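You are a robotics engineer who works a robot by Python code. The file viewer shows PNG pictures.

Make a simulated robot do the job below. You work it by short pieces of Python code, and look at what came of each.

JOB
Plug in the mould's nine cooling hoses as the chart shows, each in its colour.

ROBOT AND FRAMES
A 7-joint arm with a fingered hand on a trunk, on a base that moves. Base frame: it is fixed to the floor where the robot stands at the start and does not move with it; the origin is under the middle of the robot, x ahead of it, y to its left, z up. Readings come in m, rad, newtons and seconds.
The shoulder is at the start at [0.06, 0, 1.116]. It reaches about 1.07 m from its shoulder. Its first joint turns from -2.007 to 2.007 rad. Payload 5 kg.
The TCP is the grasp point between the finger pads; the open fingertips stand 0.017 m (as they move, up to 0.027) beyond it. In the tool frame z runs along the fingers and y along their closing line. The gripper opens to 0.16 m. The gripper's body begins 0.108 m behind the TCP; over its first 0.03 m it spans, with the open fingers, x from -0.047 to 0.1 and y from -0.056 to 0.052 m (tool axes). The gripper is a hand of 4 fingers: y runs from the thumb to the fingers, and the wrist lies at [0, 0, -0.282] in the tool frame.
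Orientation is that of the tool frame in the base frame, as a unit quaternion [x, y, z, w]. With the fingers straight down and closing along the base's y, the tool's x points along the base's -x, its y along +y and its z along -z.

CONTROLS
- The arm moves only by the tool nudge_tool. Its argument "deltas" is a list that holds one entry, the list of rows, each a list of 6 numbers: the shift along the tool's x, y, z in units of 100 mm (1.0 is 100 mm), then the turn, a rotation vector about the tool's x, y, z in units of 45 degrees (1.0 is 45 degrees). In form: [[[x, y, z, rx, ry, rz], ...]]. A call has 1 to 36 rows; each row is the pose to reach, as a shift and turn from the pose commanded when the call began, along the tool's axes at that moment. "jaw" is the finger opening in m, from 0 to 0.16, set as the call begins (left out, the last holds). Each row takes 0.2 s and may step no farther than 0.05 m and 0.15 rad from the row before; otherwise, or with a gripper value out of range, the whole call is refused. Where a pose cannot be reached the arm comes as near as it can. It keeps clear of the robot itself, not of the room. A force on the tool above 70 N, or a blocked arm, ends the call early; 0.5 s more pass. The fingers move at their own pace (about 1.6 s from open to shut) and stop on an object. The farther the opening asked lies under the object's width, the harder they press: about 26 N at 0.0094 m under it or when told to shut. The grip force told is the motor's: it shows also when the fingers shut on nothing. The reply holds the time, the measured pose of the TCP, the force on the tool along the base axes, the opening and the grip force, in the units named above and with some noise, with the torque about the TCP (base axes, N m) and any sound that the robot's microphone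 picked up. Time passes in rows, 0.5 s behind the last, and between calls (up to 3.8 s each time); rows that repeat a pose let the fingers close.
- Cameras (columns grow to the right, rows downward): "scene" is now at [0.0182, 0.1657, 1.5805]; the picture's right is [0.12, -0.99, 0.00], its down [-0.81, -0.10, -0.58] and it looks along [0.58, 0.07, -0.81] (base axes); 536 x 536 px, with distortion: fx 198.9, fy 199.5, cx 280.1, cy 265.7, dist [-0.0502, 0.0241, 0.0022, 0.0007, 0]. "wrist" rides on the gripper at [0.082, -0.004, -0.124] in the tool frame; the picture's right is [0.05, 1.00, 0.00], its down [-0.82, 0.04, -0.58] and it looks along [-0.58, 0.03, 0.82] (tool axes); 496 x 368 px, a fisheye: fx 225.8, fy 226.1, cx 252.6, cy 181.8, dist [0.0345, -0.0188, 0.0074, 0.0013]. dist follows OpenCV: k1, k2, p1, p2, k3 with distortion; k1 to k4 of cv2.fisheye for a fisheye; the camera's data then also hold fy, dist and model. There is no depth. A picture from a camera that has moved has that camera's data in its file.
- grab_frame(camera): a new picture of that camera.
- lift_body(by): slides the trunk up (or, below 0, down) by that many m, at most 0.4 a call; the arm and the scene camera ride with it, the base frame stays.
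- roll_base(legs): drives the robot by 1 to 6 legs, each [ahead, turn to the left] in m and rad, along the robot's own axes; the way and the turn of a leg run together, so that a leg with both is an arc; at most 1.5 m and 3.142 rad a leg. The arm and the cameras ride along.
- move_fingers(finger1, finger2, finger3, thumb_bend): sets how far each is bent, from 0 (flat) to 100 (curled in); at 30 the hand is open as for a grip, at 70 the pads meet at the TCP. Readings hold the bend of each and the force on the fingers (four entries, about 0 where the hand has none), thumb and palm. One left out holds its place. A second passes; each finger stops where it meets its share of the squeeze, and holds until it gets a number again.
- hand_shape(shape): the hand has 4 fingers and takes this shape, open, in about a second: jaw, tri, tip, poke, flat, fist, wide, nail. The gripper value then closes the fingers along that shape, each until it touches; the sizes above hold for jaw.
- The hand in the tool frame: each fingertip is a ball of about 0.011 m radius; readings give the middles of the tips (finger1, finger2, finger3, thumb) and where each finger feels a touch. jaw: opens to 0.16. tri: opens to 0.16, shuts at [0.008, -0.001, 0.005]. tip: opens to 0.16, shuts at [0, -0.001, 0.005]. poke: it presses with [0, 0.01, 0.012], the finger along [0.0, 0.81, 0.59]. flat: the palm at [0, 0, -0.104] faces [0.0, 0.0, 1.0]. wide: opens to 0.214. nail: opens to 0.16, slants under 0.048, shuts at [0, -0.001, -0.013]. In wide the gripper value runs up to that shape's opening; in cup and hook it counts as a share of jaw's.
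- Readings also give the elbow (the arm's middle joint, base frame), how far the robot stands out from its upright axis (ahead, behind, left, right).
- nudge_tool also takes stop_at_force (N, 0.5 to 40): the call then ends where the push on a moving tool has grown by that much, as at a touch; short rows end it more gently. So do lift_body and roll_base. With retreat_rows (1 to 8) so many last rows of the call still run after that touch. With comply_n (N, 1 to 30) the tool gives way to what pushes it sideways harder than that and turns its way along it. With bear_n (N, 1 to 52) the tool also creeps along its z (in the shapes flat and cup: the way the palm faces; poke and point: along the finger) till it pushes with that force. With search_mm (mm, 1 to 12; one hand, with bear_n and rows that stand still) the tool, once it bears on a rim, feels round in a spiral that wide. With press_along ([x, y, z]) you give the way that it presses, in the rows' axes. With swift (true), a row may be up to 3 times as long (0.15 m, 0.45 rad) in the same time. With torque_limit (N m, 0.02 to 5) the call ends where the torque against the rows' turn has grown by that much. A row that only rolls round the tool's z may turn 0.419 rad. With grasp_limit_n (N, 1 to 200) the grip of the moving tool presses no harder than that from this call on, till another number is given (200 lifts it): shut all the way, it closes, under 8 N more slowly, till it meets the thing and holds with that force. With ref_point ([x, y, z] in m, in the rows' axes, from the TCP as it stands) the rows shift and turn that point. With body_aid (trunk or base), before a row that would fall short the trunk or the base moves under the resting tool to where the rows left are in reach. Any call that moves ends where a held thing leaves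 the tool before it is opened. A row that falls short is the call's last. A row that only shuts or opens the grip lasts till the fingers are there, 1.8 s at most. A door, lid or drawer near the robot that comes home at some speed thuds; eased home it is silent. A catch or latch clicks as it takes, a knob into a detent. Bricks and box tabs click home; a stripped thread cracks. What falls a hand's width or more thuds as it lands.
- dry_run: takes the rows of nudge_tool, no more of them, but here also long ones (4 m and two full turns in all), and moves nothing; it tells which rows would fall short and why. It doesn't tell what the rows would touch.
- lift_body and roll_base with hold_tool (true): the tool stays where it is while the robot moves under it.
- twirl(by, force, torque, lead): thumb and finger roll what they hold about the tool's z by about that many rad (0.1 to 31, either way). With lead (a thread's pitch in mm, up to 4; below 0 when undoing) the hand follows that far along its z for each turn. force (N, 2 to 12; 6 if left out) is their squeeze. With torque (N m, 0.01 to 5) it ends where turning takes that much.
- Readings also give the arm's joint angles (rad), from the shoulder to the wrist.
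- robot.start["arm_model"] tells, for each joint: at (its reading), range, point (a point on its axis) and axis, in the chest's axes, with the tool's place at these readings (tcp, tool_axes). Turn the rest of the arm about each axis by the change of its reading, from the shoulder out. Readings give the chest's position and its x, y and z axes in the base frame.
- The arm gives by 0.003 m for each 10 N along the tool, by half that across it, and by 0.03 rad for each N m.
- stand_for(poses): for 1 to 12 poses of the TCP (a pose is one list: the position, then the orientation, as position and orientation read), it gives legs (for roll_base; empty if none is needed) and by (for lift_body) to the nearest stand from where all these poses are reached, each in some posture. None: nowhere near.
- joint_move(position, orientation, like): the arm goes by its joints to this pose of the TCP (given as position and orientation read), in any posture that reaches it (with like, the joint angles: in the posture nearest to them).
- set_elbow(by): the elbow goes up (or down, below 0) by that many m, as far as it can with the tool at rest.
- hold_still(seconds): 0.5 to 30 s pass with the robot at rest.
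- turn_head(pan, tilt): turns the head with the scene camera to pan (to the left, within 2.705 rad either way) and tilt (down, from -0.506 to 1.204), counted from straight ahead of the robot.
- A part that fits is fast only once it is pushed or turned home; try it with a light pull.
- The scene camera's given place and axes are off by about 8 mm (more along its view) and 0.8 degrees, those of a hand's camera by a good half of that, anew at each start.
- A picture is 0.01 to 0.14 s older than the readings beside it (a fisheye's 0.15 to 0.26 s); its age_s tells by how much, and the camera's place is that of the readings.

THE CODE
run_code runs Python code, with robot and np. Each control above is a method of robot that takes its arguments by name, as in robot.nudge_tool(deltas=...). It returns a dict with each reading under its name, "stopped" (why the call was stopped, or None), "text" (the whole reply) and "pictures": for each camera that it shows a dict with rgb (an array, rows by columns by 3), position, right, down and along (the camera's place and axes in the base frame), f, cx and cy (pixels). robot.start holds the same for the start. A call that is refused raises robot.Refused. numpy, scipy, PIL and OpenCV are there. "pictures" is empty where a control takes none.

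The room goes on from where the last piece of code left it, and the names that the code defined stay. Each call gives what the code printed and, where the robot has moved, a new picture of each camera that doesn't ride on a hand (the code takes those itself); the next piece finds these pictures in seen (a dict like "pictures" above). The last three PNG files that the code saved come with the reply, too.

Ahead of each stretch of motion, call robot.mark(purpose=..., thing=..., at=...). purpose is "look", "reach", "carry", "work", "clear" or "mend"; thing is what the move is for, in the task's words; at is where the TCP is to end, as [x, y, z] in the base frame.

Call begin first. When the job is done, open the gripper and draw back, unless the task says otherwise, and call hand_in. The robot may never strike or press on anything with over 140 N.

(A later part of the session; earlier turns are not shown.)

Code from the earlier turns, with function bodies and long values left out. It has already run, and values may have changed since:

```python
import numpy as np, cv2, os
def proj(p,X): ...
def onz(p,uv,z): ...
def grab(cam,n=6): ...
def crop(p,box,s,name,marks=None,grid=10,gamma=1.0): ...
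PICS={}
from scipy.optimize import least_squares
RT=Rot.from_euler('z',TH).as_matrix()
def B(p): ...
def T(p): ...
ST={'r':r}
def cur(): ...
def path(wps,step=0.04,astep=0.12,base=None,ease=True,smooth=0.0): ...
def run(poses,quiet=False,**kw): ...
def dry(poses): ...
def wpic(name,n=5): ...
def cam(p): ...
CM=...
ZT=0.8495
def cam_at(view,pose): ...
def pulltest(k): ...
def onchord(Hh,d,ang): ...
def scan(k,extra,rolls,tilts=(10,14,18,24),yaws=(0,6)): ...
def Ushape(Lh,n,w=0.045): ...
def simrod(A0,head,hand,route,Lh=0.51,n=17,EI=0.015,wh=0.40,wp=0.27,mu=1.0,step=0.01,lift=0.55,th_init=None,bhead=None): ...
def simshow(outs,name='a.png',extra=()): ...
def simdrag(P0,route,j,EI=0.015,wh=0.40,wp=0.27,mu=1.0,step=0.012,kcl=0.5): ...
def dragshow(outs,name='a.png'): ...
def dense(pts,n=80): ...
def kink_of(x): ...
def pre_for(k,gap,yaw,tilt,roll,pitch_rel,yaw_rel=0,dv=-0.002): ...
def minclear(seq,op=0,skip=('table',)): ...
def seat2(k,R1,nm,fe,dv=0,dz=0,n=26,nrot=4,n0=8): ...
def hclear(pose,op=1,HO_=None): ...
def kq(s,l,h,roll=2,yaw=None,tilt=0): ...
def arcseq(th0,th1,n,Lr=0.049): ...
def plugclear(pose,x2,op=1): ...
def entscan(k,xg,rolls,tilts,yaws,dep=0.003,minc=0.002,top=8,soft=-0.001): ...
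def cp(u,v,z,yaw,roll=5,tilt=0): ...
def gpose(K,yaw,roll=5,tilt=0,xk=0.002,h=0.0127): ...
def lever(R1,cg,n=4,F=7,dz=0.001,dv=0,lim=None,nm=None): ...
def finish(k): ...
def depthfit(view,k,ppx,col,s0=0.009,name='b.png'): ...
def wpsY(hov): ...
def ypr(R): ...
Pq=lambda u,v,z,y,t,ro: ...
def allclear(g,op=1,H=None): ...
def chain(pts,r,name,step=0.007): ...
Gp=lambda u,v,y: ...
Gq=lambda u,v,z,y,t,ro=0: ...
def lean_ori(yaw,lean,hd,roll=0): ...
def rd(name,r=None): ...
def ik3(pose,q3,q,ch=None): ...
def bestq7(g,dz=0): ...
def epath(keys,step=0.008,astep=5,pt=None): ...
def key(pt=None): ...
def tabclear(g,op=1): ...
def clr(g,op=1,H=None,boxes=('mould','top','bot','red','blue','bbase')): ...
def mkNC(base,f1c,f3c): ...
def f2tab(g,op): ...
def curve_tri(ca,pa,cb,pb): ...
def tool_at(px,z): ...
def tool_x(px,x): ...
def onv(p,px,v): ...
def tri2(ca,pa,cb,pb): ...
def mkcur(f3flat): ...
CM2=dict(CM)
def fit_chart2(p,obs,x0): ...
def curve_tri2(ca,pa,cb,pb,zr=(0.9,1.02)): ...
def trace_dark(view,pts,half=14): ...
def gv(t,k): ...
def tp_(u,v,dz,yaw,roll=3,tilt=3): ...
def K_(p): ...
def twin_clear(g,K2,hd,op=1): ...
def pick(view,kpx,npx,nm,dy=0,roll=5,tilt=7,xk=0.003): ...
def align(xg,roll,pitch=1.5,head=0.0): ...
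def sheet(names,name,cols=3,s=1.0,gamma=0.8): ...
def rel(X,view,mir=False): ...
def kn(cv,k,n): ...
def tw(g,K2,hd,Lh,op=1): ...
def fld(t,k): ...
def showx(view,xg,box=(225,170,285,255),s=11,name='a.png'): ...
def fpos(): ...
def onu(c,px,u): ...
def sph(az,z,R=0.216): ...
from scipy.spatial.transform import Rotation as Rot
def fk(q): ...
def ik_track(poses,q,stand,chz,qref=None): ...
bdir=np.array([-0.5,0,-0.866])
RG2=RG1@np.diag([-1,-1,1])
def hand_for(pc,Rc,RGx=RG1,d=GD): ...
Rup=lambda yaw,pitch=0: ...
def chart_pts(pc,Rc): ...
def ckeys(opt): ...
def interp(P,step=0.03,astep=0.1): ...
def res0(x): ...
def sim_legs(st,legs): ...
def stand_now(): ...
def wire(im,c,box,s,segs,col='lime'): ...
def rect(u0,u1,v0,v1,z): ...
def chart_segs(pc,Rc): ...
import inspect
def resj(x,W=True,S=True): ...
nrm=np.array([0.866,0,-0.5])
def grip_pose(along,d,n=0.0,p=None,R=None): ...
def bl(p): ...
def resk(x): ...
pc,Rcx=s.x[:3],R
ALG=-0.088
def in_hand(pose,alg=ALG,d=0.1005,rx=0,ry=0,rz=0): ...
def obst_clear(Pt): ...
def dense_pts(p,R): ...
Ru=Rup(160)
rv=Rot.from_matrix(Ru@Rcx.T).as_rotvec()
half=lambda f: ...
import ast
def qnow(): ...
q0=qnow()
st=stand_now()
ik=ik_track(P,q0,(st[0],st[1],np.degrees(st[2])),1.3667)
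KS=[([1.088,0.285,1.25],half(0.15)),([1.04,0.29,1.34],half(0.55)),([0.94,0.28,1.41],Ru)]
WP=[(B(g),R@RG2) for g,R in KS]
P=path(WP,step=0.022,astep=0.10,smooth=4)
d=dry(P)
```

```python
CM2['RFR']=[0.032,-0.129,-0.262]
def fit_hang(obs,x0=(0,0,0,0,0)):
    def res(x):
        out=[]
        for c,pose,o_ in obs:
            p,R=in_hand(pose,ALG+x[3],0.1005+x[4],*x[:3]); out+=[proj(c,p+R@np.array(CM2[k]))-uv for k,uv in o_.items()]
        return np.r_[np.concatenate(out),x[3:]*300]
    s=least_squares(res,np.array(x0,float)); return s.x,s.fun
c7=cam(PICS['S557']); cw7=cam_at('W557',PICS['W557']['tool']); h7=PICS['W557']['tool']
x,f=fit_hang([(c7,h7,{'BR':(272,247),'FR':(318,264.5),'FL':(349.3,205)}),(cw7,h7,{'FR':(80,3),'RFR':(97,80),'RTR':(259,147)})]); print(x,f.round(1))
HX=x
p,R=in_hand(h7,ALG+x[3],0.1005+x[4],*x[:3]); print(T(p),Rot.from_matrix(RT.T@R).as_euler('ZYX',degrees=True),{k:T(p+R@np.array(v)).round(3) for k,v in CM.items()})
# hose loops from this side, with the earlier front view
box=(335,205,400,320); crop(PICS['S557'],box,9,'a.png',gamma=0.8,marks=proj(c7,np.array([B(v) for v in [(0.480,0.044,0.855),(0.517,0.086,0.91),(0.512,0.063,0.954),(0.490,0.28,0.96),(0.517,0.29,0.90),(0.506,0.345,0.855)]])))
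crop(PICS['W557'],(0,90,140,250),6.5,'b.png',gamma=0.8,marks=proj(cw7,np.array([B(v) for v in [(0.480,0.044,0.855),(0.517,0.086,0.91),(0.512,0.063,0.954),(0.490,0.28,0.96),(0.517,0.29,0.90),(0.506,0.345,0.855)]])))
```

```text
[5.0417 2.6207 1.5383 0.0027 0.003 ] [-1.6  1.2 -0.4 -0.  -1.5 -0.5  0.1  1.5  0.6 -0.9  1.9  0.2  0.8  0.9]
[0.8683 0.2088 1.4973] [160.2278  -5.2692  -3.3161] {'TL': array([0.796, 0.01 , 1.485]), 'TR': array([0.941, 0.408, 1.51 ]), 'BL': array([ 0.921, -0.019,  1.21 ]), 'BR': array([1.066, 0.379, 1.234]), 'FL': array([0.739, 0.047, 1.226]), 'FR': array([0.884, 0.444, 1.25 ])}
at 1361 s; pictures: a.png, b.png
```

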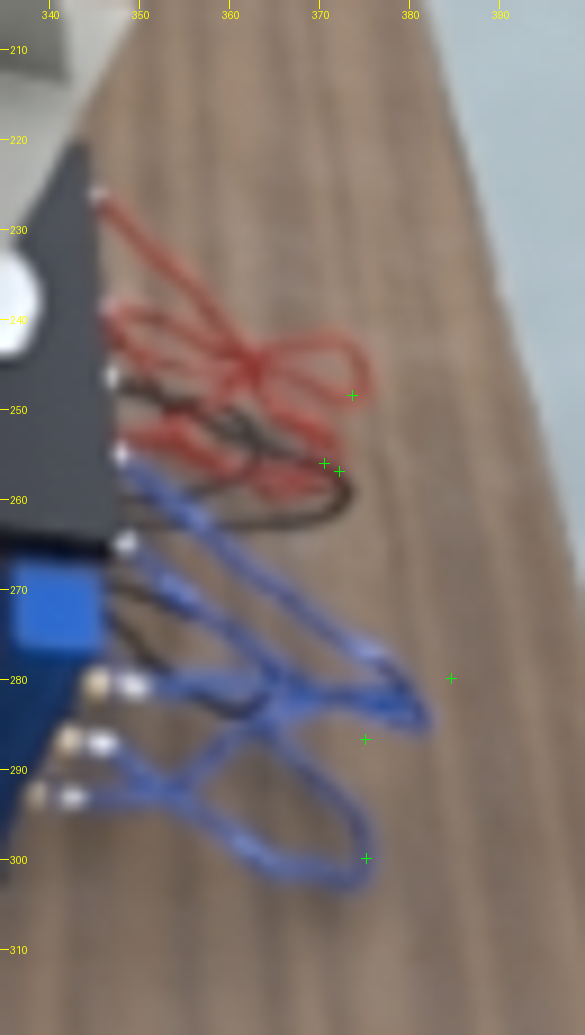

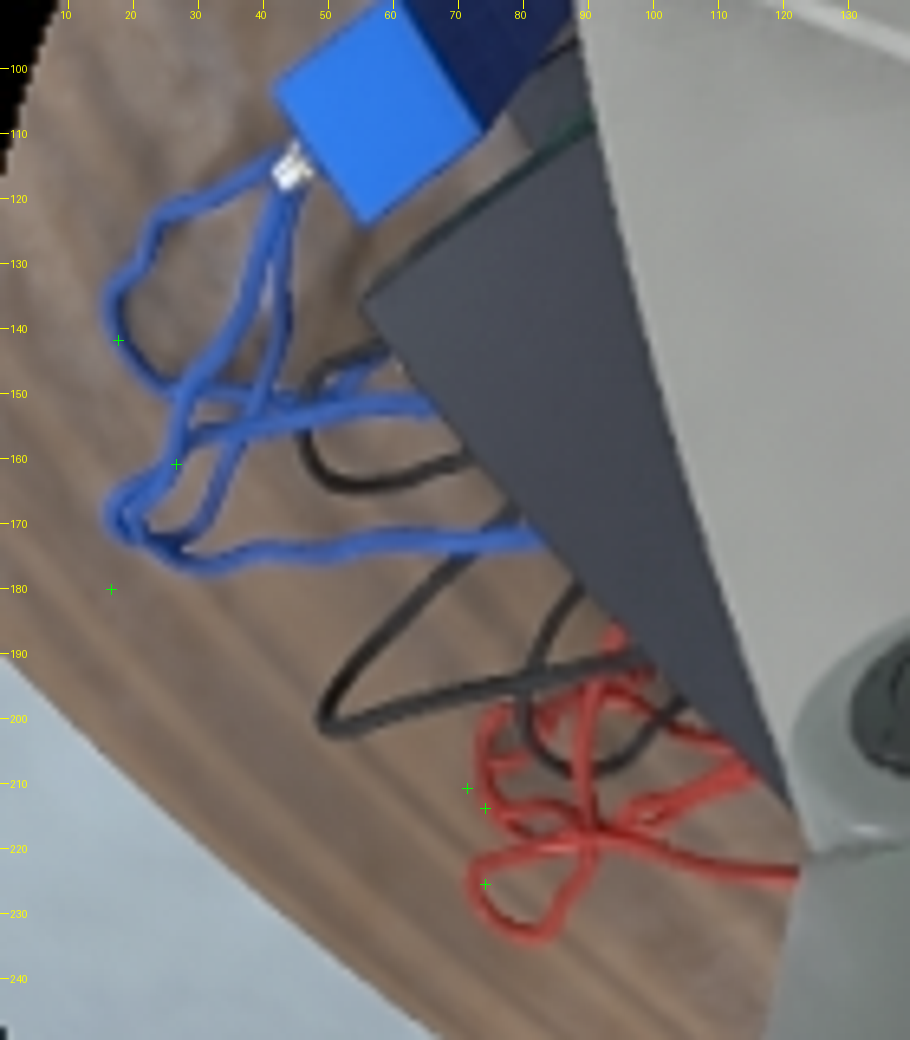

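```python
for nm,a,b in [('blue hi',(381.5,283.5),(17,169)),('blue tbl',(375,299),(17,137)),('black',(373,259),(49.5,201)),('red tbl',(375.3,248.5),(72.5,224.5)),('red tbl2',(372,241.8),(83,233)),('red2',(371,256),(74,207)),('black2',(362,283.5),(48,160))]:
    print(nm,tri2(c7,a,cw7,b))
print([T(onz(c7,p,ZT+0.005)).round(3) for p in [(375.3,248.5),(375.3,245),(372,241.8),(375,299),(372,293),(365,286)]])
print([T(onz(cw7,p,ZT+0.005)).round(3) for p in [(72.5,224.5),(76,230),(83,233),(17,137),(20,145),(25,149)]])
print('table front edge',[T(onz(c7,p,ZT)).round(3) for p in [(382.3,205),(399.5,273)]],[T(onz(cw7,p,ZT)).round(3) for p in [(0,190.5),(67,250)]])
```

```text
blue hi (array([0.5069, 0.2989, 0.9505]), np.float64(0.0033))
blue tbl (array([0.5247, 0.3567, 0.8818]), np.float64(0.0095))
black (array([0.5591, 0.1946, 1.015 ]), np.float64(0.0))
red tbl (array([0.5081, 0.068 , 0.9563]), np.float64(0.0078))
red tbl2 (array([0.5309, 0.0408, 0.9826]), np.float64(0.0026))
red2 (array([0.5174, 0.0813, 0.8983]), np.float64(0.0165))
black2 (array([0.5583, 0.2453, 0.8555]), np.float64(0.018))
[array([ 0.449, -0.03 ,  0.854]), array([ 0.444, -0.061,  0.854]), array([ 0.462, -0.087,  0.854]), array([0.507, 0.34 , 0.854]), array([0.518, 0.304, 0.854]), array([0.552, 0.264, 0.854])]
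[array([0.441, 0.015, 0.854]), array([ 0.433, -0.011,  0.854]), array([ 0.443, -0.039,  0.854]), array([0.514, 0.357, 0.854]), array([0.505, 0.333, 0.855]), array([0.51 , 0.314, 0.854])]
table front edge [array([ 0.317, -0.508,  0.85 ]), array([0.328, 0.142, 0.85 ])] [array([0.327, 0.276, 0.85 ]), array([ 0.324, -0.061,  0.85 ])]
at 1361 s; pictures: none, as the robot has not moved
```

```python
Rsag=Rot.from_rotvec(np.radians([5,0,1.5])).as_matrix()
def hp(g,yaw,comp=1.0): return (B(g),Rup(yaw)@RG2@Rot.from_rotvec(-comp*np.radians([5,0,1.5])).as_matrix())
def hang(pose,extra=0): return in_hand(pose,ALG+HX[3],0.1005+HX[4],HX[0]+extra,HX[1],HX[2])
WP=[hp([0.78,0.26,1.41],105,0.3),hp([0.60,0.22,1.40],50,0.6),hp([0.385,0.16,1.31],0),hp([0.374,0.135,1.17],-2),hp([0.374,0.125,1.075],-2)]
P=path(WP,step=0.03,astep=0.12,smooth=4); print(len(P))
st=stand_now(); ik=ik_track(P,qnow(),(st[0],st[1],np.degrees(st[2])),1.3667)
worst=1
for i in range(len(P)):
    pts=[dense_pts(*hang(P[i],a)) for a in (-5,0,5)]; cl=[obst_clear(p) for p in pts]
    worst=min(worst,min(min(c['mould'],c['man']) for c in cl))
    if i%3==0 or i==len(P)-1: print(i,T(P[i][0]).round(3),{k:[float(round(c[k],3)) for c in cl] for k in cl[0] if cl[0][k]<0.08},'zmin %.3f'%pts[1][:,2].min(),'q',ik[i][0].round(2),'e %.4f'%ik[i][1])
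p,R=hang(P[-1]); print({k:T(p+R@np.array(v)).round(3) for k,v in CM.items()})
d=dry(P+[hp([0.374,0.125,1.02],-2)]); print(d['text'][:200],worst)
PP=P
```

```text
35
0 [0.936 0.279 1.41 ] {} zmin 1.213 q [ 0.72  0.28  0.85  1.68 -0.05  1.22 -1.56] e 0.0000
3 [0.885 0.273 1.41 ] {} zmin 1.215 q [ 0.7   0.16  0.7   1.78  0.09  1.09 -1.4 ] e 0.0000
6 [0.826 0.266 1.41 ] {} zmin 1.216 q [ 0.72  0.08  0.62  1.86  0.12  0.94 -1.1 ] e 0.0000
9 [0.765 0.256 1.409] {} zmin 1.216 q [ 0.73  0.05  0.59  1.89  0.01  0.81 -0.67] e 0.0000
12 [0.698 0.242 1.405] {} zmin 1.214 q [ 0.72  0.1   0.56  1.86 -0.3   0.75 -0.13] e 0.0000
15 [0.631 0.227 1.402] {} zmin 1.211 q [ 0.66  0.19  0.51  1.76 -0.66  0.83  0.39] e 0.0000
18 [0.559 0.209 1.383] {} zmin 1.194 q [ 0.62  0.35  0.46  1.61 -0.96  0.98  0.76] e 0.0000
21 [0.48  0.187 1.35 ] {} zmin 1.163 q [ 0.59  0.57  0.43  1.38 -1.18  1.19  0.97] e 0.0000
24 [0.404 0.165 1.316] {'loops': [0.067, 0.071, 0.079]} zmin 1.129 q [ 0.56  0.85  0.4   1.   -1.35  1.46  1.02] e 0.0000
27 [0.38  0.148 1.242] {'loops': [0.02, 0.007, 0.004]} zmin 1.055 q [ 0.56  1.04  0.46  0.83 -1.47  1.5   1.09] e 0.0000
30 [0.374 0.134 1.156] {'loops': [0.024, 0.009, 0.0]} zmin 0.969 q [ 0.55  1.21  0.5   0.74 -1.56  1.46  1.17] e 0.0000
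33 [0.374 0.126 1.082] {'loops': [0.024, 0.008, 0.0]} zmin 0.895 q [ 0.53  1.36  0.53  0.64 -1.62  1.42  1.21] e 0.0000
34 [0.374 0.125 1.075] {'loops': [0.024, 0.008, 0.0]} zmin 0.888 q [ 0.53  1.38  0.54  0.63 -1.63  1.42  1.22] e 0.0000
{'TL': array([0.429, 0.425, 1.153]), 'TR': array([0.425, 0.002, 1.169]), 'BL': array([0.278, 0.417, 0.89 ]), 'BR': array([ 0.273, -0.007,  0.906]), 'FL': array([0.472, 0.414, 0.888]), 'FR': array([ 0.467, -0.009,  0.904])}
every row is in reach
fingertips at the last pose, as now bent (base frame): [[0.297, 0.23, 1.017], [0.286, 0.258, 1.017], [0.276, 0.287, 1.018], [0.303, 0.265, 1.008]] 0.09029871349521673
at 1361 s; pictures: scene
```

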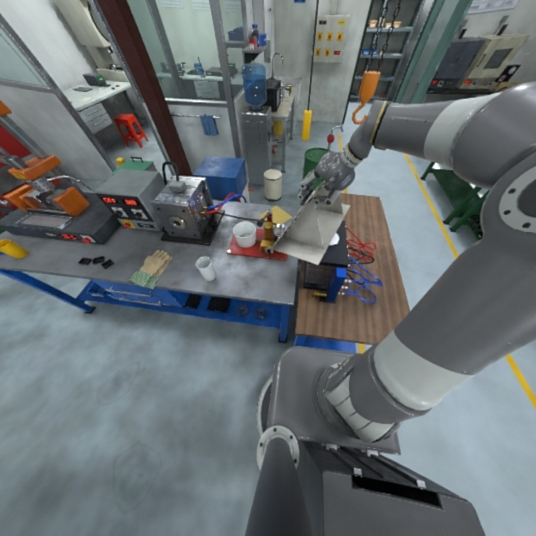

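```python
robot.mark(purpose='mend',thing='chart',at=[float(x) for x in PP[-1][0]])
r=run(PP+[PP[-1]]); print(fld(r['text'],'finger forces'))
wpic('W558'); PICS['S558']=grab('scene')
c=cam(PICS['S558']); box=(320,200,480,360); im=crop(PICS['S558'],box,6,None,gamma=0.9); wire(im,c,box,6,chart_segs(*hang(cur()))); im.save('a.png')
c=cam_at('W558',cur()); box=(0,0,496,368); im=crop(PICS['W558'],box,2.2,None,gamma=0.8,grid=20); wire(im,c,box,2.2,chart_segs(*hang(cur()))); im.save('b.png')
```

```text
t 1369.0 uvz [0.374  0.1264 1.0721] F(uvz) [-0.5 -0.7 -2.5] Tq [-0.2  -0.03  0.02] gap 0.0 grip 26.2 stop None
   q [0.405, 1.307, 0.094, 0.681, -1.122, 1.255, 1.208] elbow [0.661 0.473 1.428] chest z 1.3626
   >> touch: [[0.0311, 0.001, 0.0047], [0.0007, 0.0, 0.0048], [-0.03, -0.0016, 0.0045], [-0.0007, -0.0032, 0.0056]]
   >> joints allow a turn about the tool's z of: [1.745, -4.189]
   >> stops so far: 1, the hardest at 97 N
[8.7, 7.2, 6.2, 0.0, 23.1, 0.0]
at 1369 s; pictures: scene, a.png, b.png
```

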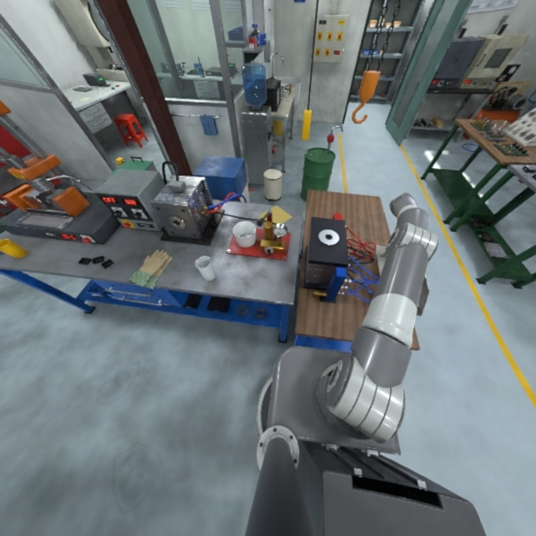

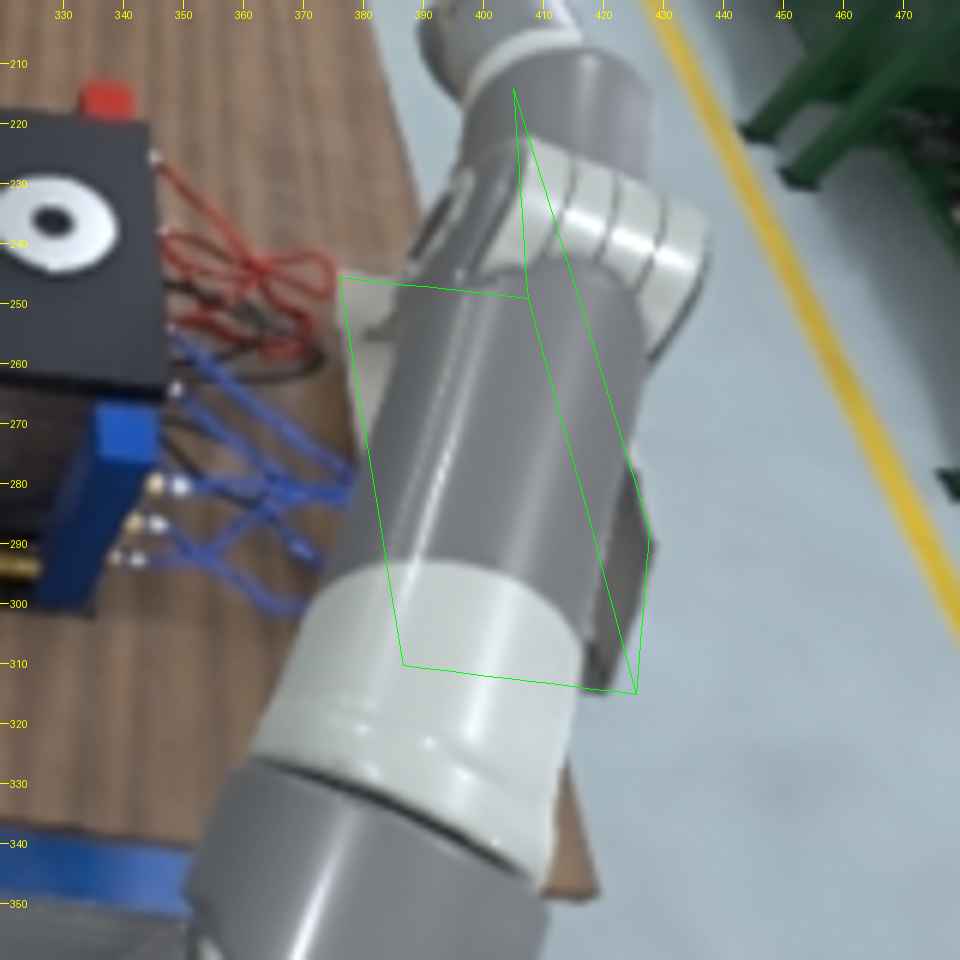

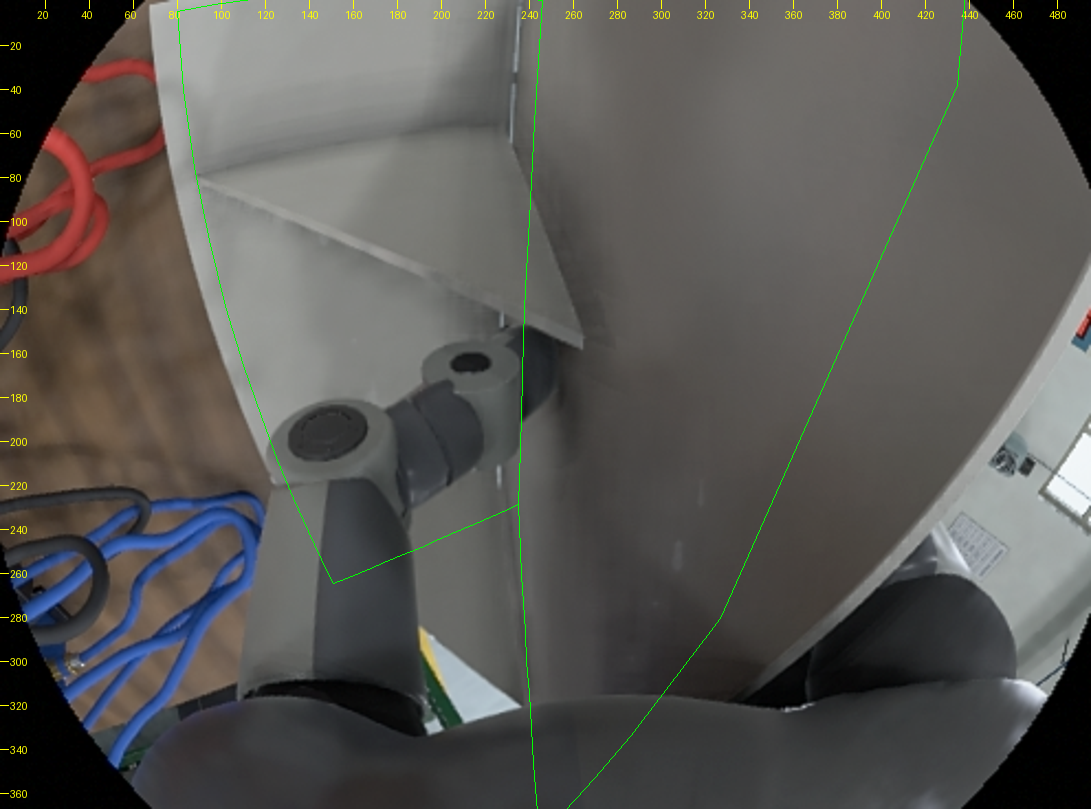

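```python
c8=cam(PICS['S558']); cw8=cam_at('W558',PICS['W558']['tool']); h8=PICS['W558']['tool']
x,f=fit_hang([(c8,h8,{'FR':(375.7,244.3),'TL':(429,290.5),'BL':(420.5,315.5)}),(cw8,h8,{'FR':(67.5,1.5),'RFR':(88,80),'RTR':(263.5,154.5)})],HX); print(x,f.round(1))
HX=x; p,R=hang(h8); print(Rot.from_matrix(RT.T@R).as_euler('ZYX',degrees=True),{k:T(p+R@np.array(v)).round(3) for k,v in CM.items()})
for z in (0.855,0.87): print([T(onz(cw8,q,z)).round(3) for q in [(40,33),(60,30),(68,32),(45,75),(62,70),(73,62)]])
crop(PICS['W558'],(0,0,130,130),7,'a.png',gamma=0.8)
```

```text
[ 8.6626  5.7926  1.7862  0.     -0.0018] [-1.1 -0.   0.6  1.3  1.3 -0.3  0.3  1.2  0.7 -1.2  2.2 -0.   0.  -0.5]
[ 1.1077 -3.7147 -5.0121] {'TL': array([0.414, 0.434, 1.134]), 'TR': array([0.419, 0.012, 1.171]), 'BL': array([0.279, 0.408, 0.863]), 'BR': array([ 0.285, -0.014,  0.9  ]), 'FL': array([0.473, 0.412, 0.873]), 'FR': array([ 0.479, -0.01 ,  0.91 ])}
[array([0.523, 0.005, 0.855]), array([0.498, 0.009, 0.855]), array([0.488, 0.014, 0.855]), array([0.526, 0.057, 0.855]), array([0.503, 0.058, 0.855]), array([0.487, 0.052, 0.855])]
[array([0.519, 0.007, 0.87 ]), array([0.495, 0.011, 0.87 ]), array([0.486, 0.015, 0.87 ]), array([0.522, 0.056, 0.87 ]), array([0.5  , 0.057, 0.87 ]), array([0.485, 0.051, 0.87 ])]
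at 1369 s; pictures: a.png
```

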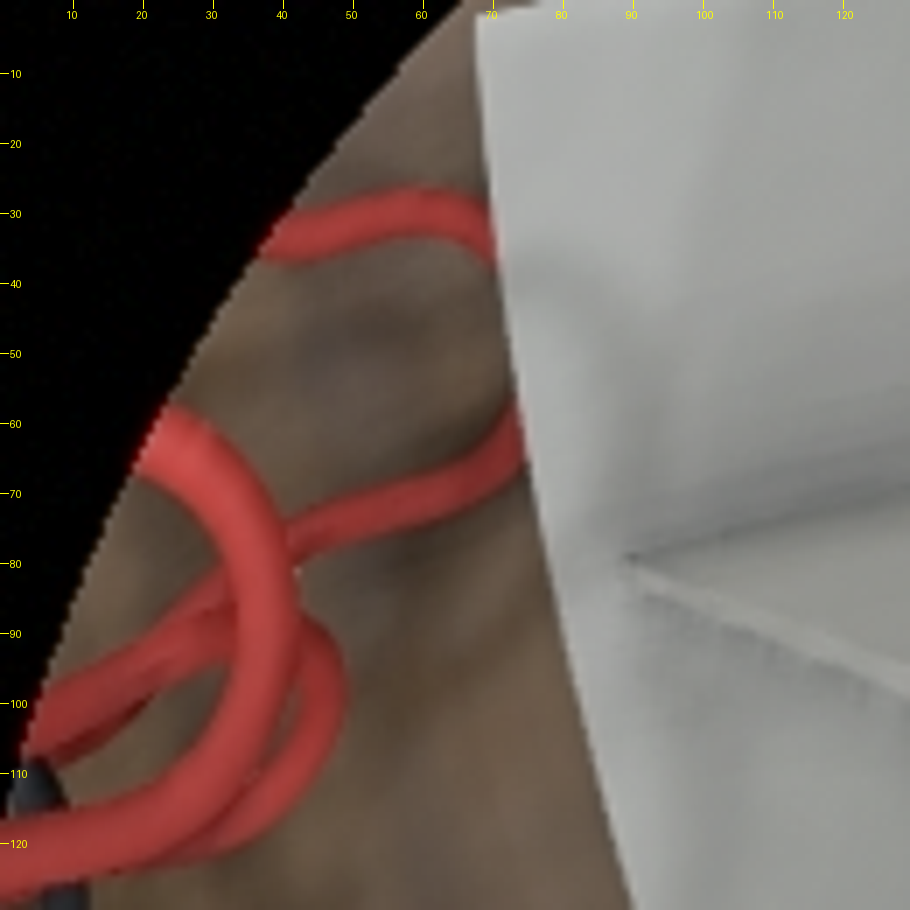

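```python
a=ST['cmd']
end=hp([0.369,0.125,1.026],-2)
P=path([hp([0.369,0.125,1.055],-2),end],step=0.005,ease=False)
robot.mark(purpose='mend',thing='chart',at=[float(x) for x in end[0]])
r=run(P+[end],stop_at_force=4.5); print(fld(r['text'],'finger forces'))
wpic('W559'); PICS['S559']=grab('scene')
c=cam(PICS['S559']); box=(320,200,480,360); im=crop(PICS['S559'],box,6,None,gamma=0.9); wire(im,c,box,6,chart_segs(*in_hand(cur(),ALG,0.099,5,0,1.5))); im.save('a.png')
c=cam_at('W559',cur()); box=(0,0,496,368); im=crop(PICS['W559'],box,2.2,None,gamma=0.8,grid=20); wire(im,c,box,2.2,chart_segs(*in_hand(cur(),ALG,0.099,5,0,1.5))); im.save('b.png')
```

```text
(ended 0.0020 m, 0.012 rad off the last row)
t 1371.7 uvz [0.3697 0.1267 1.0268] F(uvz) [ 0.6  0.5 -1.1] Tq [ 0.25  0.02 -0.04] gap 0.0 grip 25.8 stop stopped in row 11: the force on the tool changed by as much as was asked; the commanded pose now lies on the row's line, as far along as the tool got
   q [0.401, 1.408, 0.079, 0.595, -1.112, 1.243, 1.213] elbow [0.659 0.472 1.386] chest z 1.3626
   >> touch: [[0.0298, -0.0005, 0.0049], [0.0001, -0.0003, 0.005], [-0.03, -0.0008, 0.0055], [-0.0002, -0.0032, 0.0047]]
   >> joints allow a turn about the tool's z of: [1.745, -4.189]
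   >> stops so far: 1, the hardest at 97 N
   >> stopped in row 11: the force on the tool changed by as much as was asked; the commanded pose now lies on the row's line, as far along as the tool got
[6.3, 7.2, 9.2, 0.1, 23.5, 0.0]
at 1372 s; pictures: scene, a.png, b.png
```

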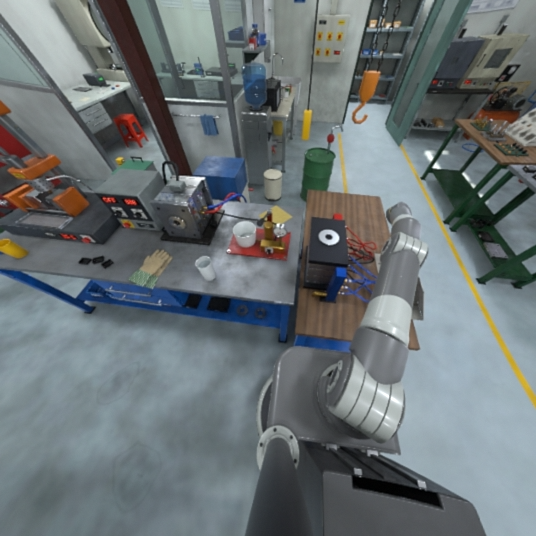

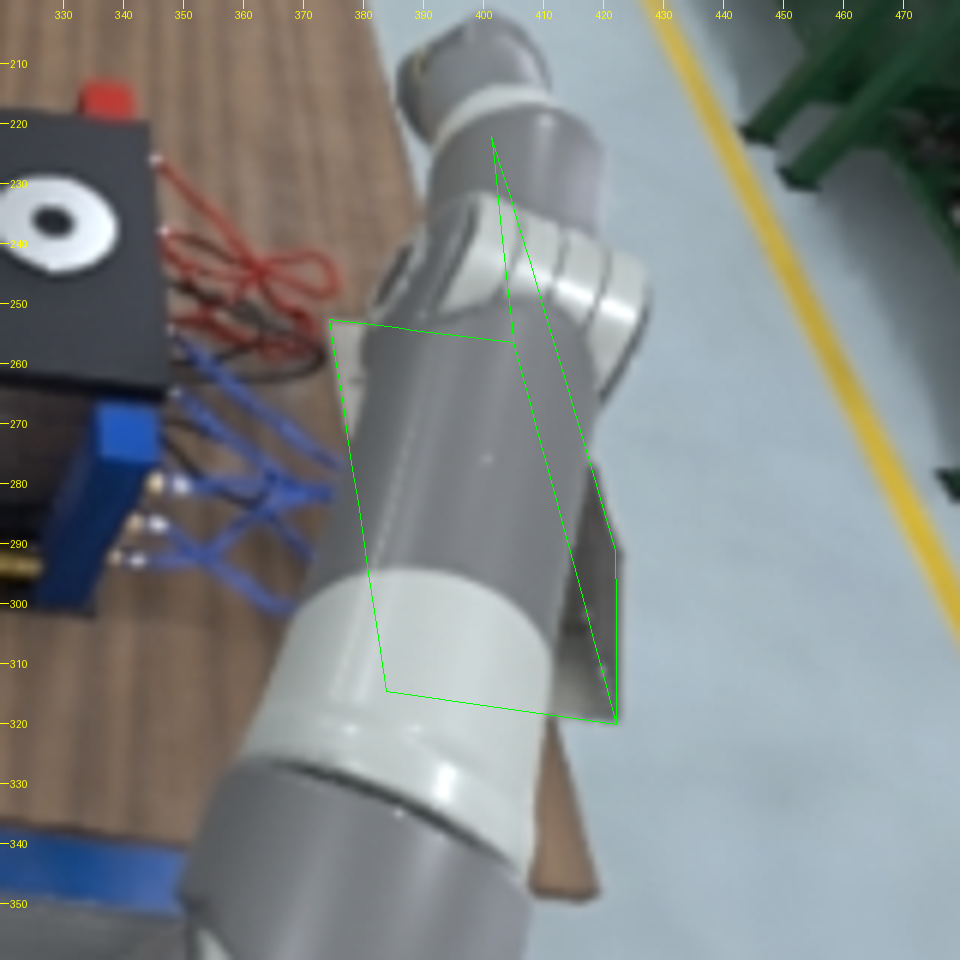

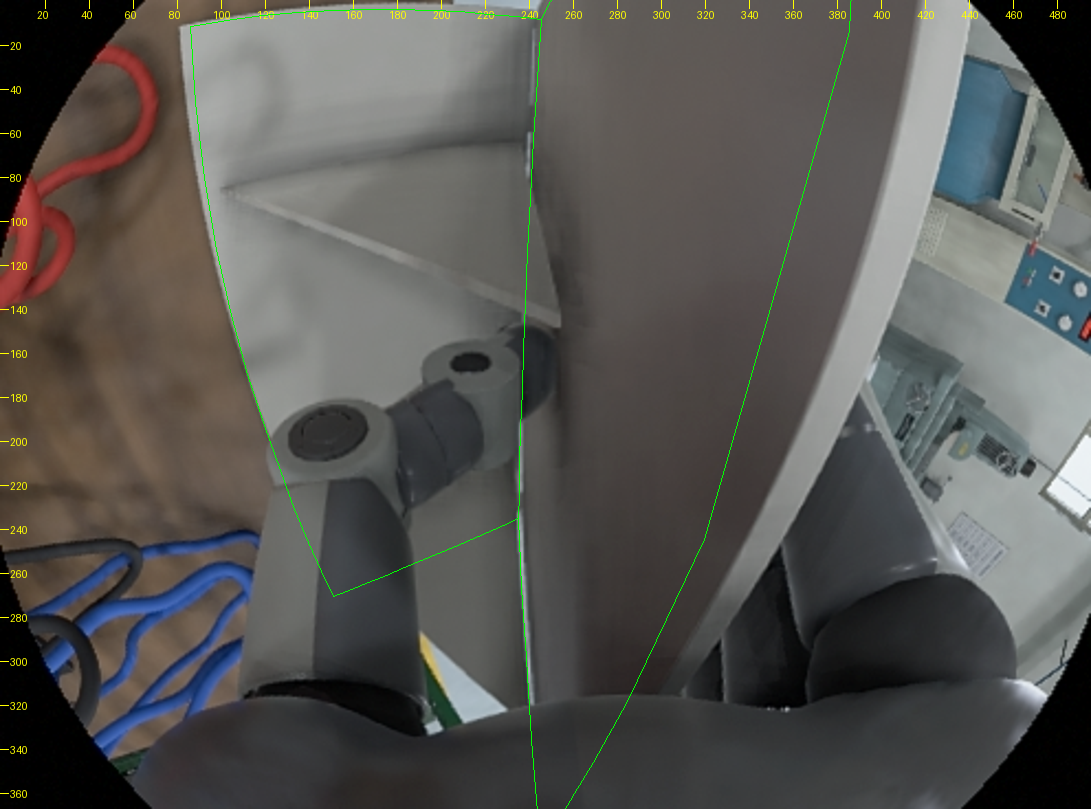

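```python
def fit_level(obs,x0):
    def res(x):
        R=Rup(x[2]); p=B([x[0],x[1],x[3]])
        return np.r_[np.concatenate([proj(c,p+R@np.array(CM2[k]))-uv for c,o_ in obs for k,uv in o_.items()]),(x[3]-1.1145)*500]
    s=least_squares(res,np.array(x0,float)); return s.x,s.fun
c9=cam(PICS['S559']); cw9=cam_at('W559',PICS['W559']['tool'])
x,f=fit_level([(c9,{'FR':(374.3,252.7),'TL':(423,291.5),'BL':(422.5,320)}),(cw9,{'FR':(81,11.5),'RFR':(100,85),'RTR':(254,145)})],[0.42,0.21,-2,1.1145]); print(x,f.round(1))
pc1,Rc1=B([x[0],x[1],1.1145]),Rup(x[2])
loc=Rc1.T@(cur()[0]-pc1); print('hand on board',loc[1],loc@bdir,loc@nrm)
ALG2=0.04
a=ST['cmd']
WP=[grip_pose(-0.07,0.088,0,pc1,Rc1),grip_pose(ALG2-0.02,0.088,0,pc1,Rc1),grip_pose(ALG2,0.097,0,pc1,Rc1)]
P=[a]*2+path(WP,step=0.025,smooth=3); d=dry(P); print(d['text'][:50])
if abs(loc@nrm)<0.008 and 'every row is in reach' in d['text']:
    robot.mark(purpose='mend',thing='chart',at=[float(v) for v in P[-1][0]])
    r=run(P,jaw=0.055); print(fld(r['text'],'finger forces'))
    wpic('W560'); PICS['S560']=grab('scene')
    c=cam(PICS['S560']); box=(320,200,480,360); im=crop(PICS['S560'],box,6,None,gamma=0.9); wire(im,c,box,6,chart_segs(pc1,Rc1)); im.save('a.png')
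    c=cam_at('W560',cur()); box=(0,0,496,368); im=crop(PICS['W560'],box,2.2,None,gamma=0.8,grid=20); wire(im,c,box,2.2,chart_segs(pc1,Rc1)); im.save('b.png')
```

```text
[ 0.4226  0.2139 -0.6264  1.1124] [-0.6 -0.3  0.1  0.7  0.1 -0.2  0.2  0.3 -1.1 -0.5  0.4  0.1 -1. ]
hand on board -0.08776516472082264 0.10193733975203577 -0.0011631900505257586
every row is in reach
fingertips at the last pose,
t 1375.6 uvz [0.3748 0.2548 1.0309] F(uvz) [0.3 0.5 1.1] Tq [-0.02 -0.    0.04] gap 0.055 grip 0.0 stop None
   q [0.531, 1.011, 0.087, 1.382, -1.121, 0.824, 1.578] elbow [0.632 0.531 1.532] chest z 1.3621
   >> joints allow a turn about the tool's z of: [2.793, -4.538]
   >> stops so far: 1, the hardest at 97 N
[0.0, 0.0, 0.0, 0.0, 0.1, 0.0]
at 1376 s; pictures: scene, a.png, b.png
```

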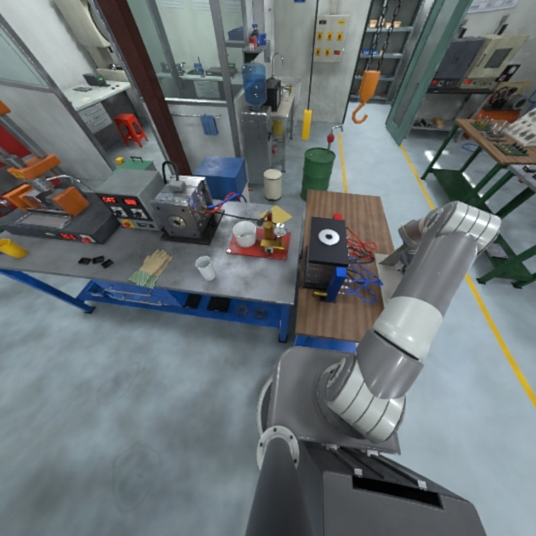

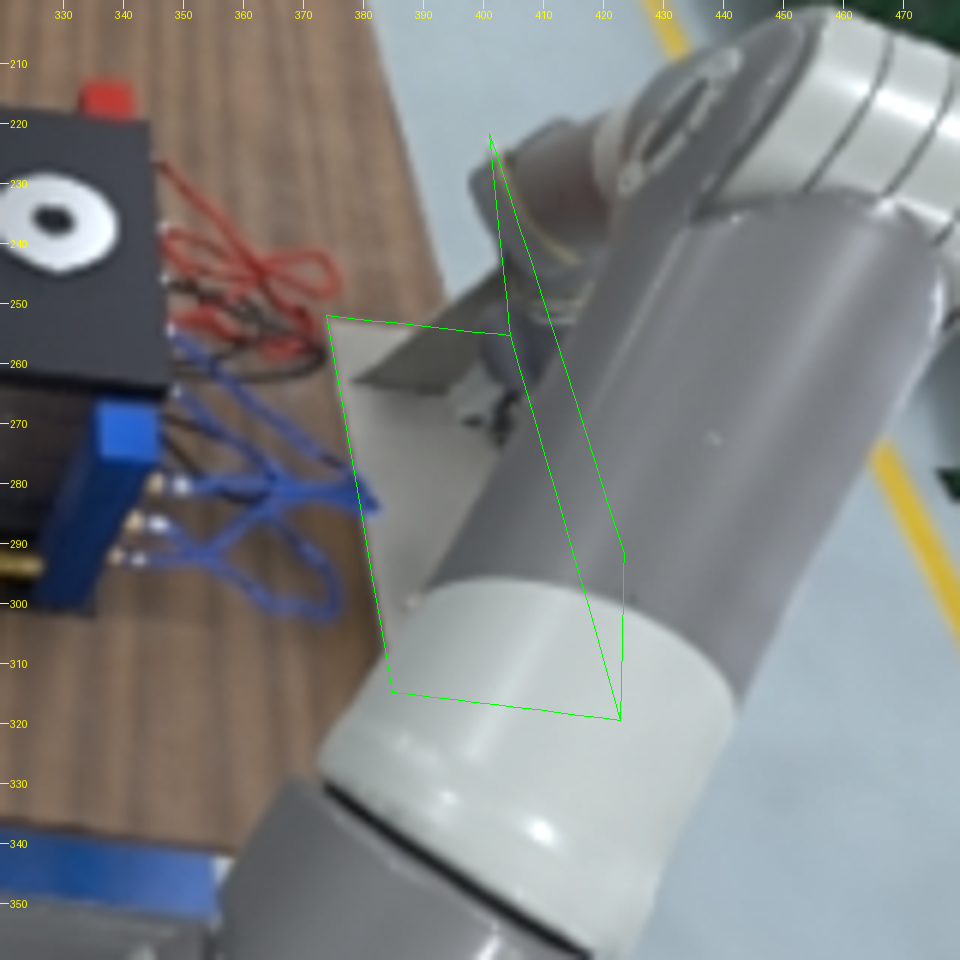

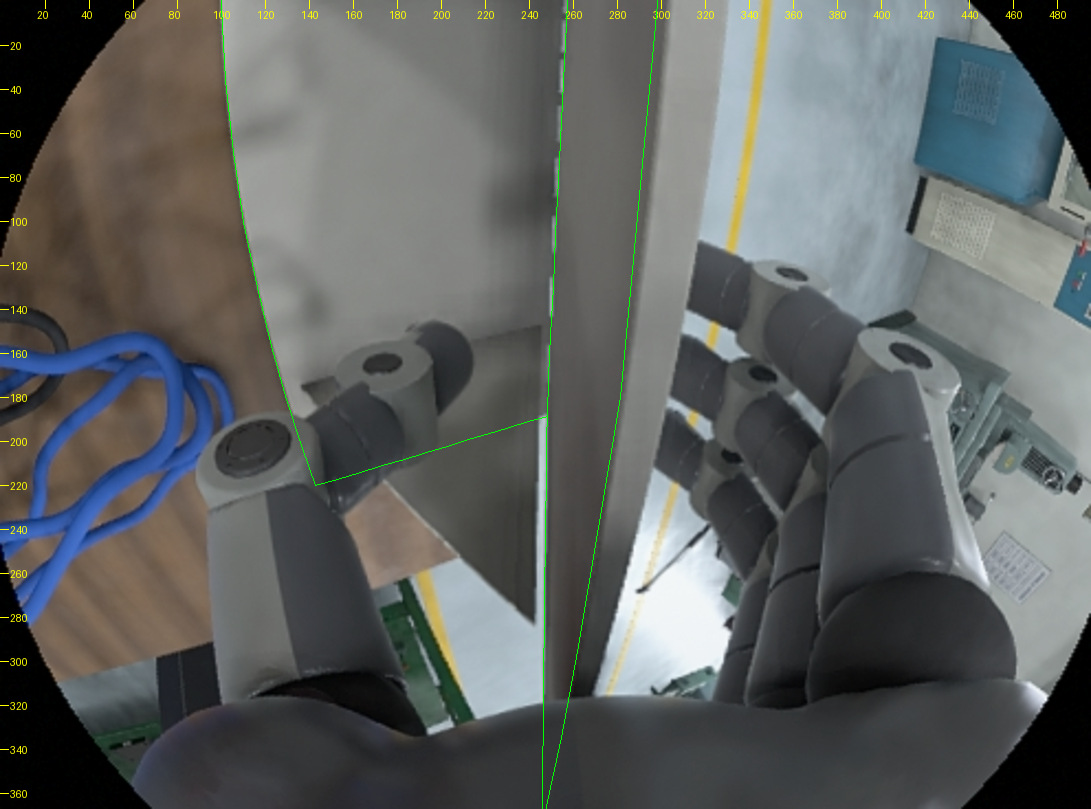

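```python
def slide_pose(u,v,yaw,dt=0,dz=0):
    p,R=grip_pose(ALG2,0.097,0,B([u,v,1.1145+dz]),Rup(yaw))
    piv=p+R@np.array([0,0,0.005]); R2=R@Rot.from_rotvec([np.radians(dt),0,0]).as_matrix()
    return (piv-R2@np.array([0,0,0.005]),R2)
print(ypr(slide_pose(0.5,0.1,-5,0)[1]),ypr(slide_pose(0.5,0.1,-5,7)[1]))
DT=7
assert (RT.T@slide_pose(0.5,0.1,-5,DT)[1])[0,2]>(RT.T@slide_pose(0.5,0.1,-5,0)[1])[0,2]
a=ST['cmd']
P1=path([slide_pose(0.4226,0.205,-0.8,0,0.002),slide_pose(0.428,0.13,-3.5,2,0.002),slide_pose(0.445,0.108,-5,DT,0.002)],step=0.015,smooth=3)
P2=path([slide_pose(0.522,0.108,-5,DT,0.002)],step=0.005,base=P1[-1],ease=False)
d=dry(P1+P2); print(d['text'][:60])
if 'every row is in reach' in d['text']:
    robot.mark(purpose='mend',thing='chart',at=[float(v) for v in P2[-1][0]])
    r=run([a]*2,jaw=0.0,grasp_limit_n=200)
    if r['grasp_force']>10:
        r=run(P1)
        if not r['stopped'] and np.linalg.norm(r['force'])<6:
            r=run(P2+[P2[-1]],stop_at_force=5)
    print(fld(r['text'],'finger forces'))
    wpic('W561'); PICS['S561']=grab('scene')
    segs=chart_segs(B([0.522,0.108,1.1145]),Rup(-5))
    c=cam(PICS['S561']); box=(320,200,450,330); im=crop(PICS['S561'],box,7,None,gamma=0.9); wire(im,c,box,7,segs); im.save('a.png')
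    c=cam_at('W561',cur()); box=(0,0,496,368); im=crop(PICS['W561'],box,2.2,None,gamma=0.8,grid=20); wire(im,c,box,2.2,segs); im.save('b.png')
```

```text
[85. -0. 30.] [85. -0. 23.]
every row is in reach
fingertips at the last pose, as now be
t 1378.3 uvz [0.3748 0.2542 1.0283] F(uvz) [-0.3  0.1  0. ] Tq [0.03 0.05 0.02] gap 0.0015 grip 26.0 stop None
   q [0.529, 1.014, 0.087, 1.379, -1.119, 0.826, 1.576] elbow [0.632 0.526 1.53 ] chest z 1.3621
   >> touch: [[0.0302, 0.0009, 0.0065], [0.0002, -0.0003, 0.0047], [-0.0296, 0.0004, 0.006], [0.0002, -0.0026, 0.0033]]
   >> joints allow a turn about the tool's z of: [2.793, -4.538]
   >> stops so far: 1, the hardest at 97 N
t 1380.7 uvz [0.399  0.1512 1.0313] F(uvz) [-1.7  1.1  0. ] Tq [0.04 0.15 0.04] gap 0.0015 grip 26.1 stop None
   q [0.478, 1.281, 0.166, 0.771, -0.977, 1.227, 1.203] elbow [0.64  0.489 1.433] chest z 1.3622
   >> touch: [[0.0302, 0.001, 0.0063], [-0.0001, 0.0012, 0.0059], [-0.0304, 0.0012, 0.007], [-0.0002, -0.0022, 0.0021]]
   >> joints allow a turn about the tool's z of: [1.92, -4.189]
   >> stops so far: 1, the hardest at 97 N
   (ended 0.0455 m, 0.014 rad off the last row)
t 1383.1 uvz [0.4311 0.1512 1.0339] F(uvz) [-3.2  1.   2.3] Tq [ 0.03  0.16 -0.29] gap 0.0012 grip 26.0 stop stopped in row 9: the force on the tool changed by as much as was asked; the commanded pose now lies on the row's line, as far along as the tool got
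   q [0.436, 1.23, 0.152, 0.869, -0.969, 1.199, 1.295] elbow [0.654 0.484 1.456] chest z 1.3621
   >> touch: [[0.0316, 0.0041, 0.0085], [0.0012, 0.0008, 0.0065], [-0.0302, -0.0018, 0.0058], [-0.001, -0.0035, 0.0019]]
   >> joints allow a turn about the tool's z of: [2.443, -4.363]
   >> stops so far: 1, the hardest at 97 N
   >> stopped in row 9: the force on the tool changed by as much as was asked; the commanded pose now lies on the row's line, as far along as the tool got
[11.3, 8.2, 6.3, 0.0, 21.9, 0.1]
at 1383 s; pictures: scene, a.png, b.png
```

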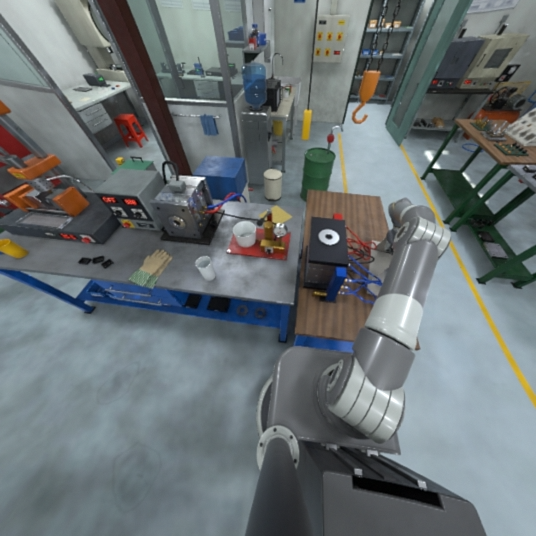

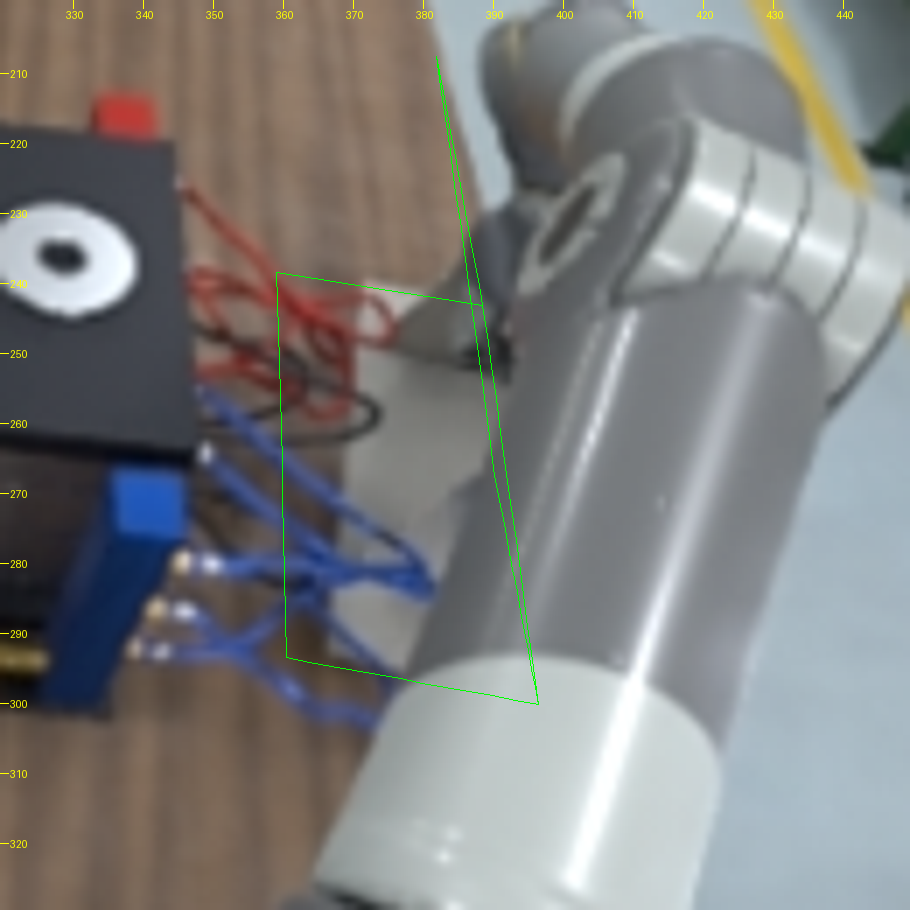

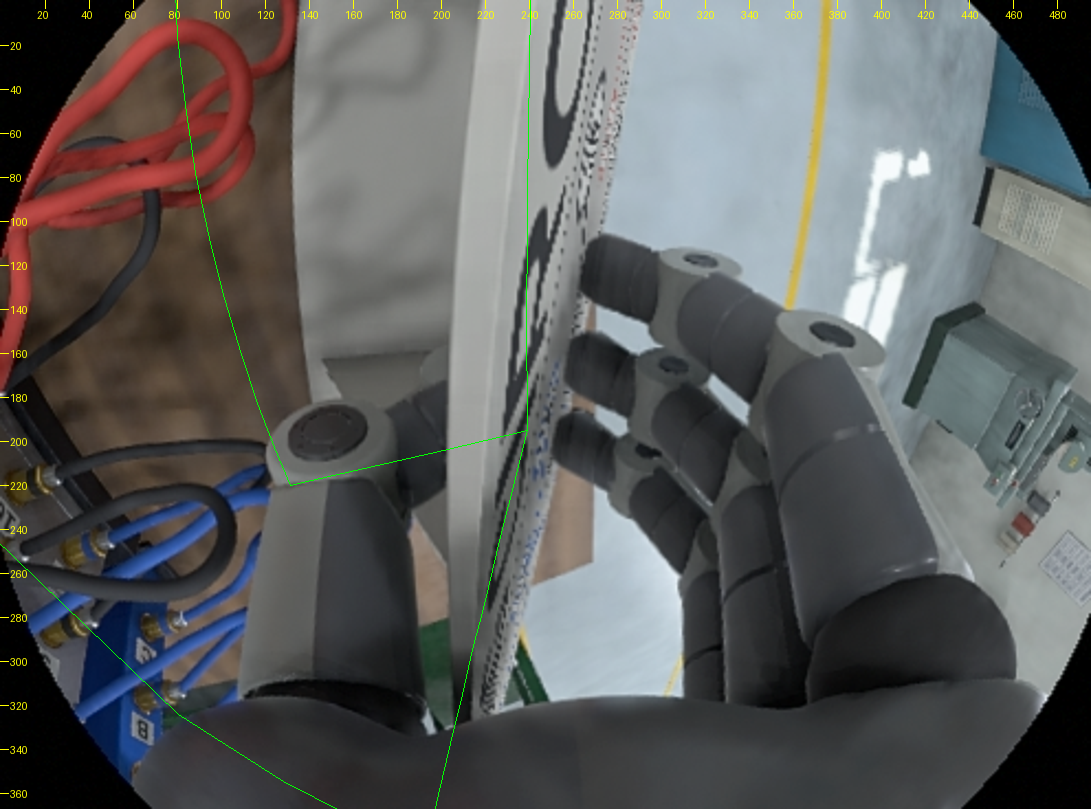

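```python
cA=cam(PICS['S561']); cwA=cam_at('W561',PICS['W561']['tool']); hA=PICS['W561']['tool']
crop(PICS['S561'],(335,220,395,310),11,'a.png',gamma=0.8)
crop(PICS['W561'],(0,0,200,200),5.5,'b.png',gamma=0.7)
print([T(onz(cwA,q,0.855)).round(3) for q in [(130,0),(131,15),(125,28),(110,33),(95,42),(83,58)]])
print('foot edge',[T(onz(cwA,q,0.853)).round(3) for q in [(135,0),(133,50),(133,100),(137,150),(141,180)]])
print('foot edge S',[T(onz(cA,q,0.853)).round(3) for q in [(371,239.7),(369,265),(366.5,292.5)]])
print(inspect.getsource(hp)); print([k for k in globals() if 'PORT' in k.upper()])
```

```text
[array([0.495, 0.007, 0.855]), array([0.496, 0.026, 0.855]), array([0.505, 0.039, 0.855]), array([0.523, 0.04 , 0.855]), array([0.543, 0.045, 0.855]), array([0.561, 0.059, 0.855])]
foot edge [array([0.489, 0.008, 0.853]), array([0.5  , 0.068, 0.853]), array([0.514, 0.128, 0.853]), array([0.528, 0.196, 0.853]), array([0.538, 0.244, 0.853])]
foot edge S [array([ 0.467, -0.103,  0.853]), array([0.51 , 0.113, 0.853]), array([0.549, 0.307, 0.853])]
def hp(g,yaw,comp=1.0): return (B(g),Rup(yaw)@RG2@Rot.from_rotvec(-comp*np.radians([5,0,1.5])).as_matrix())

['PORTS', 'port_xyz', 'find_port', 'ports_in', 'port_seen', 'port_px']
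at 1383 s; pictures: a.png, b.png
```

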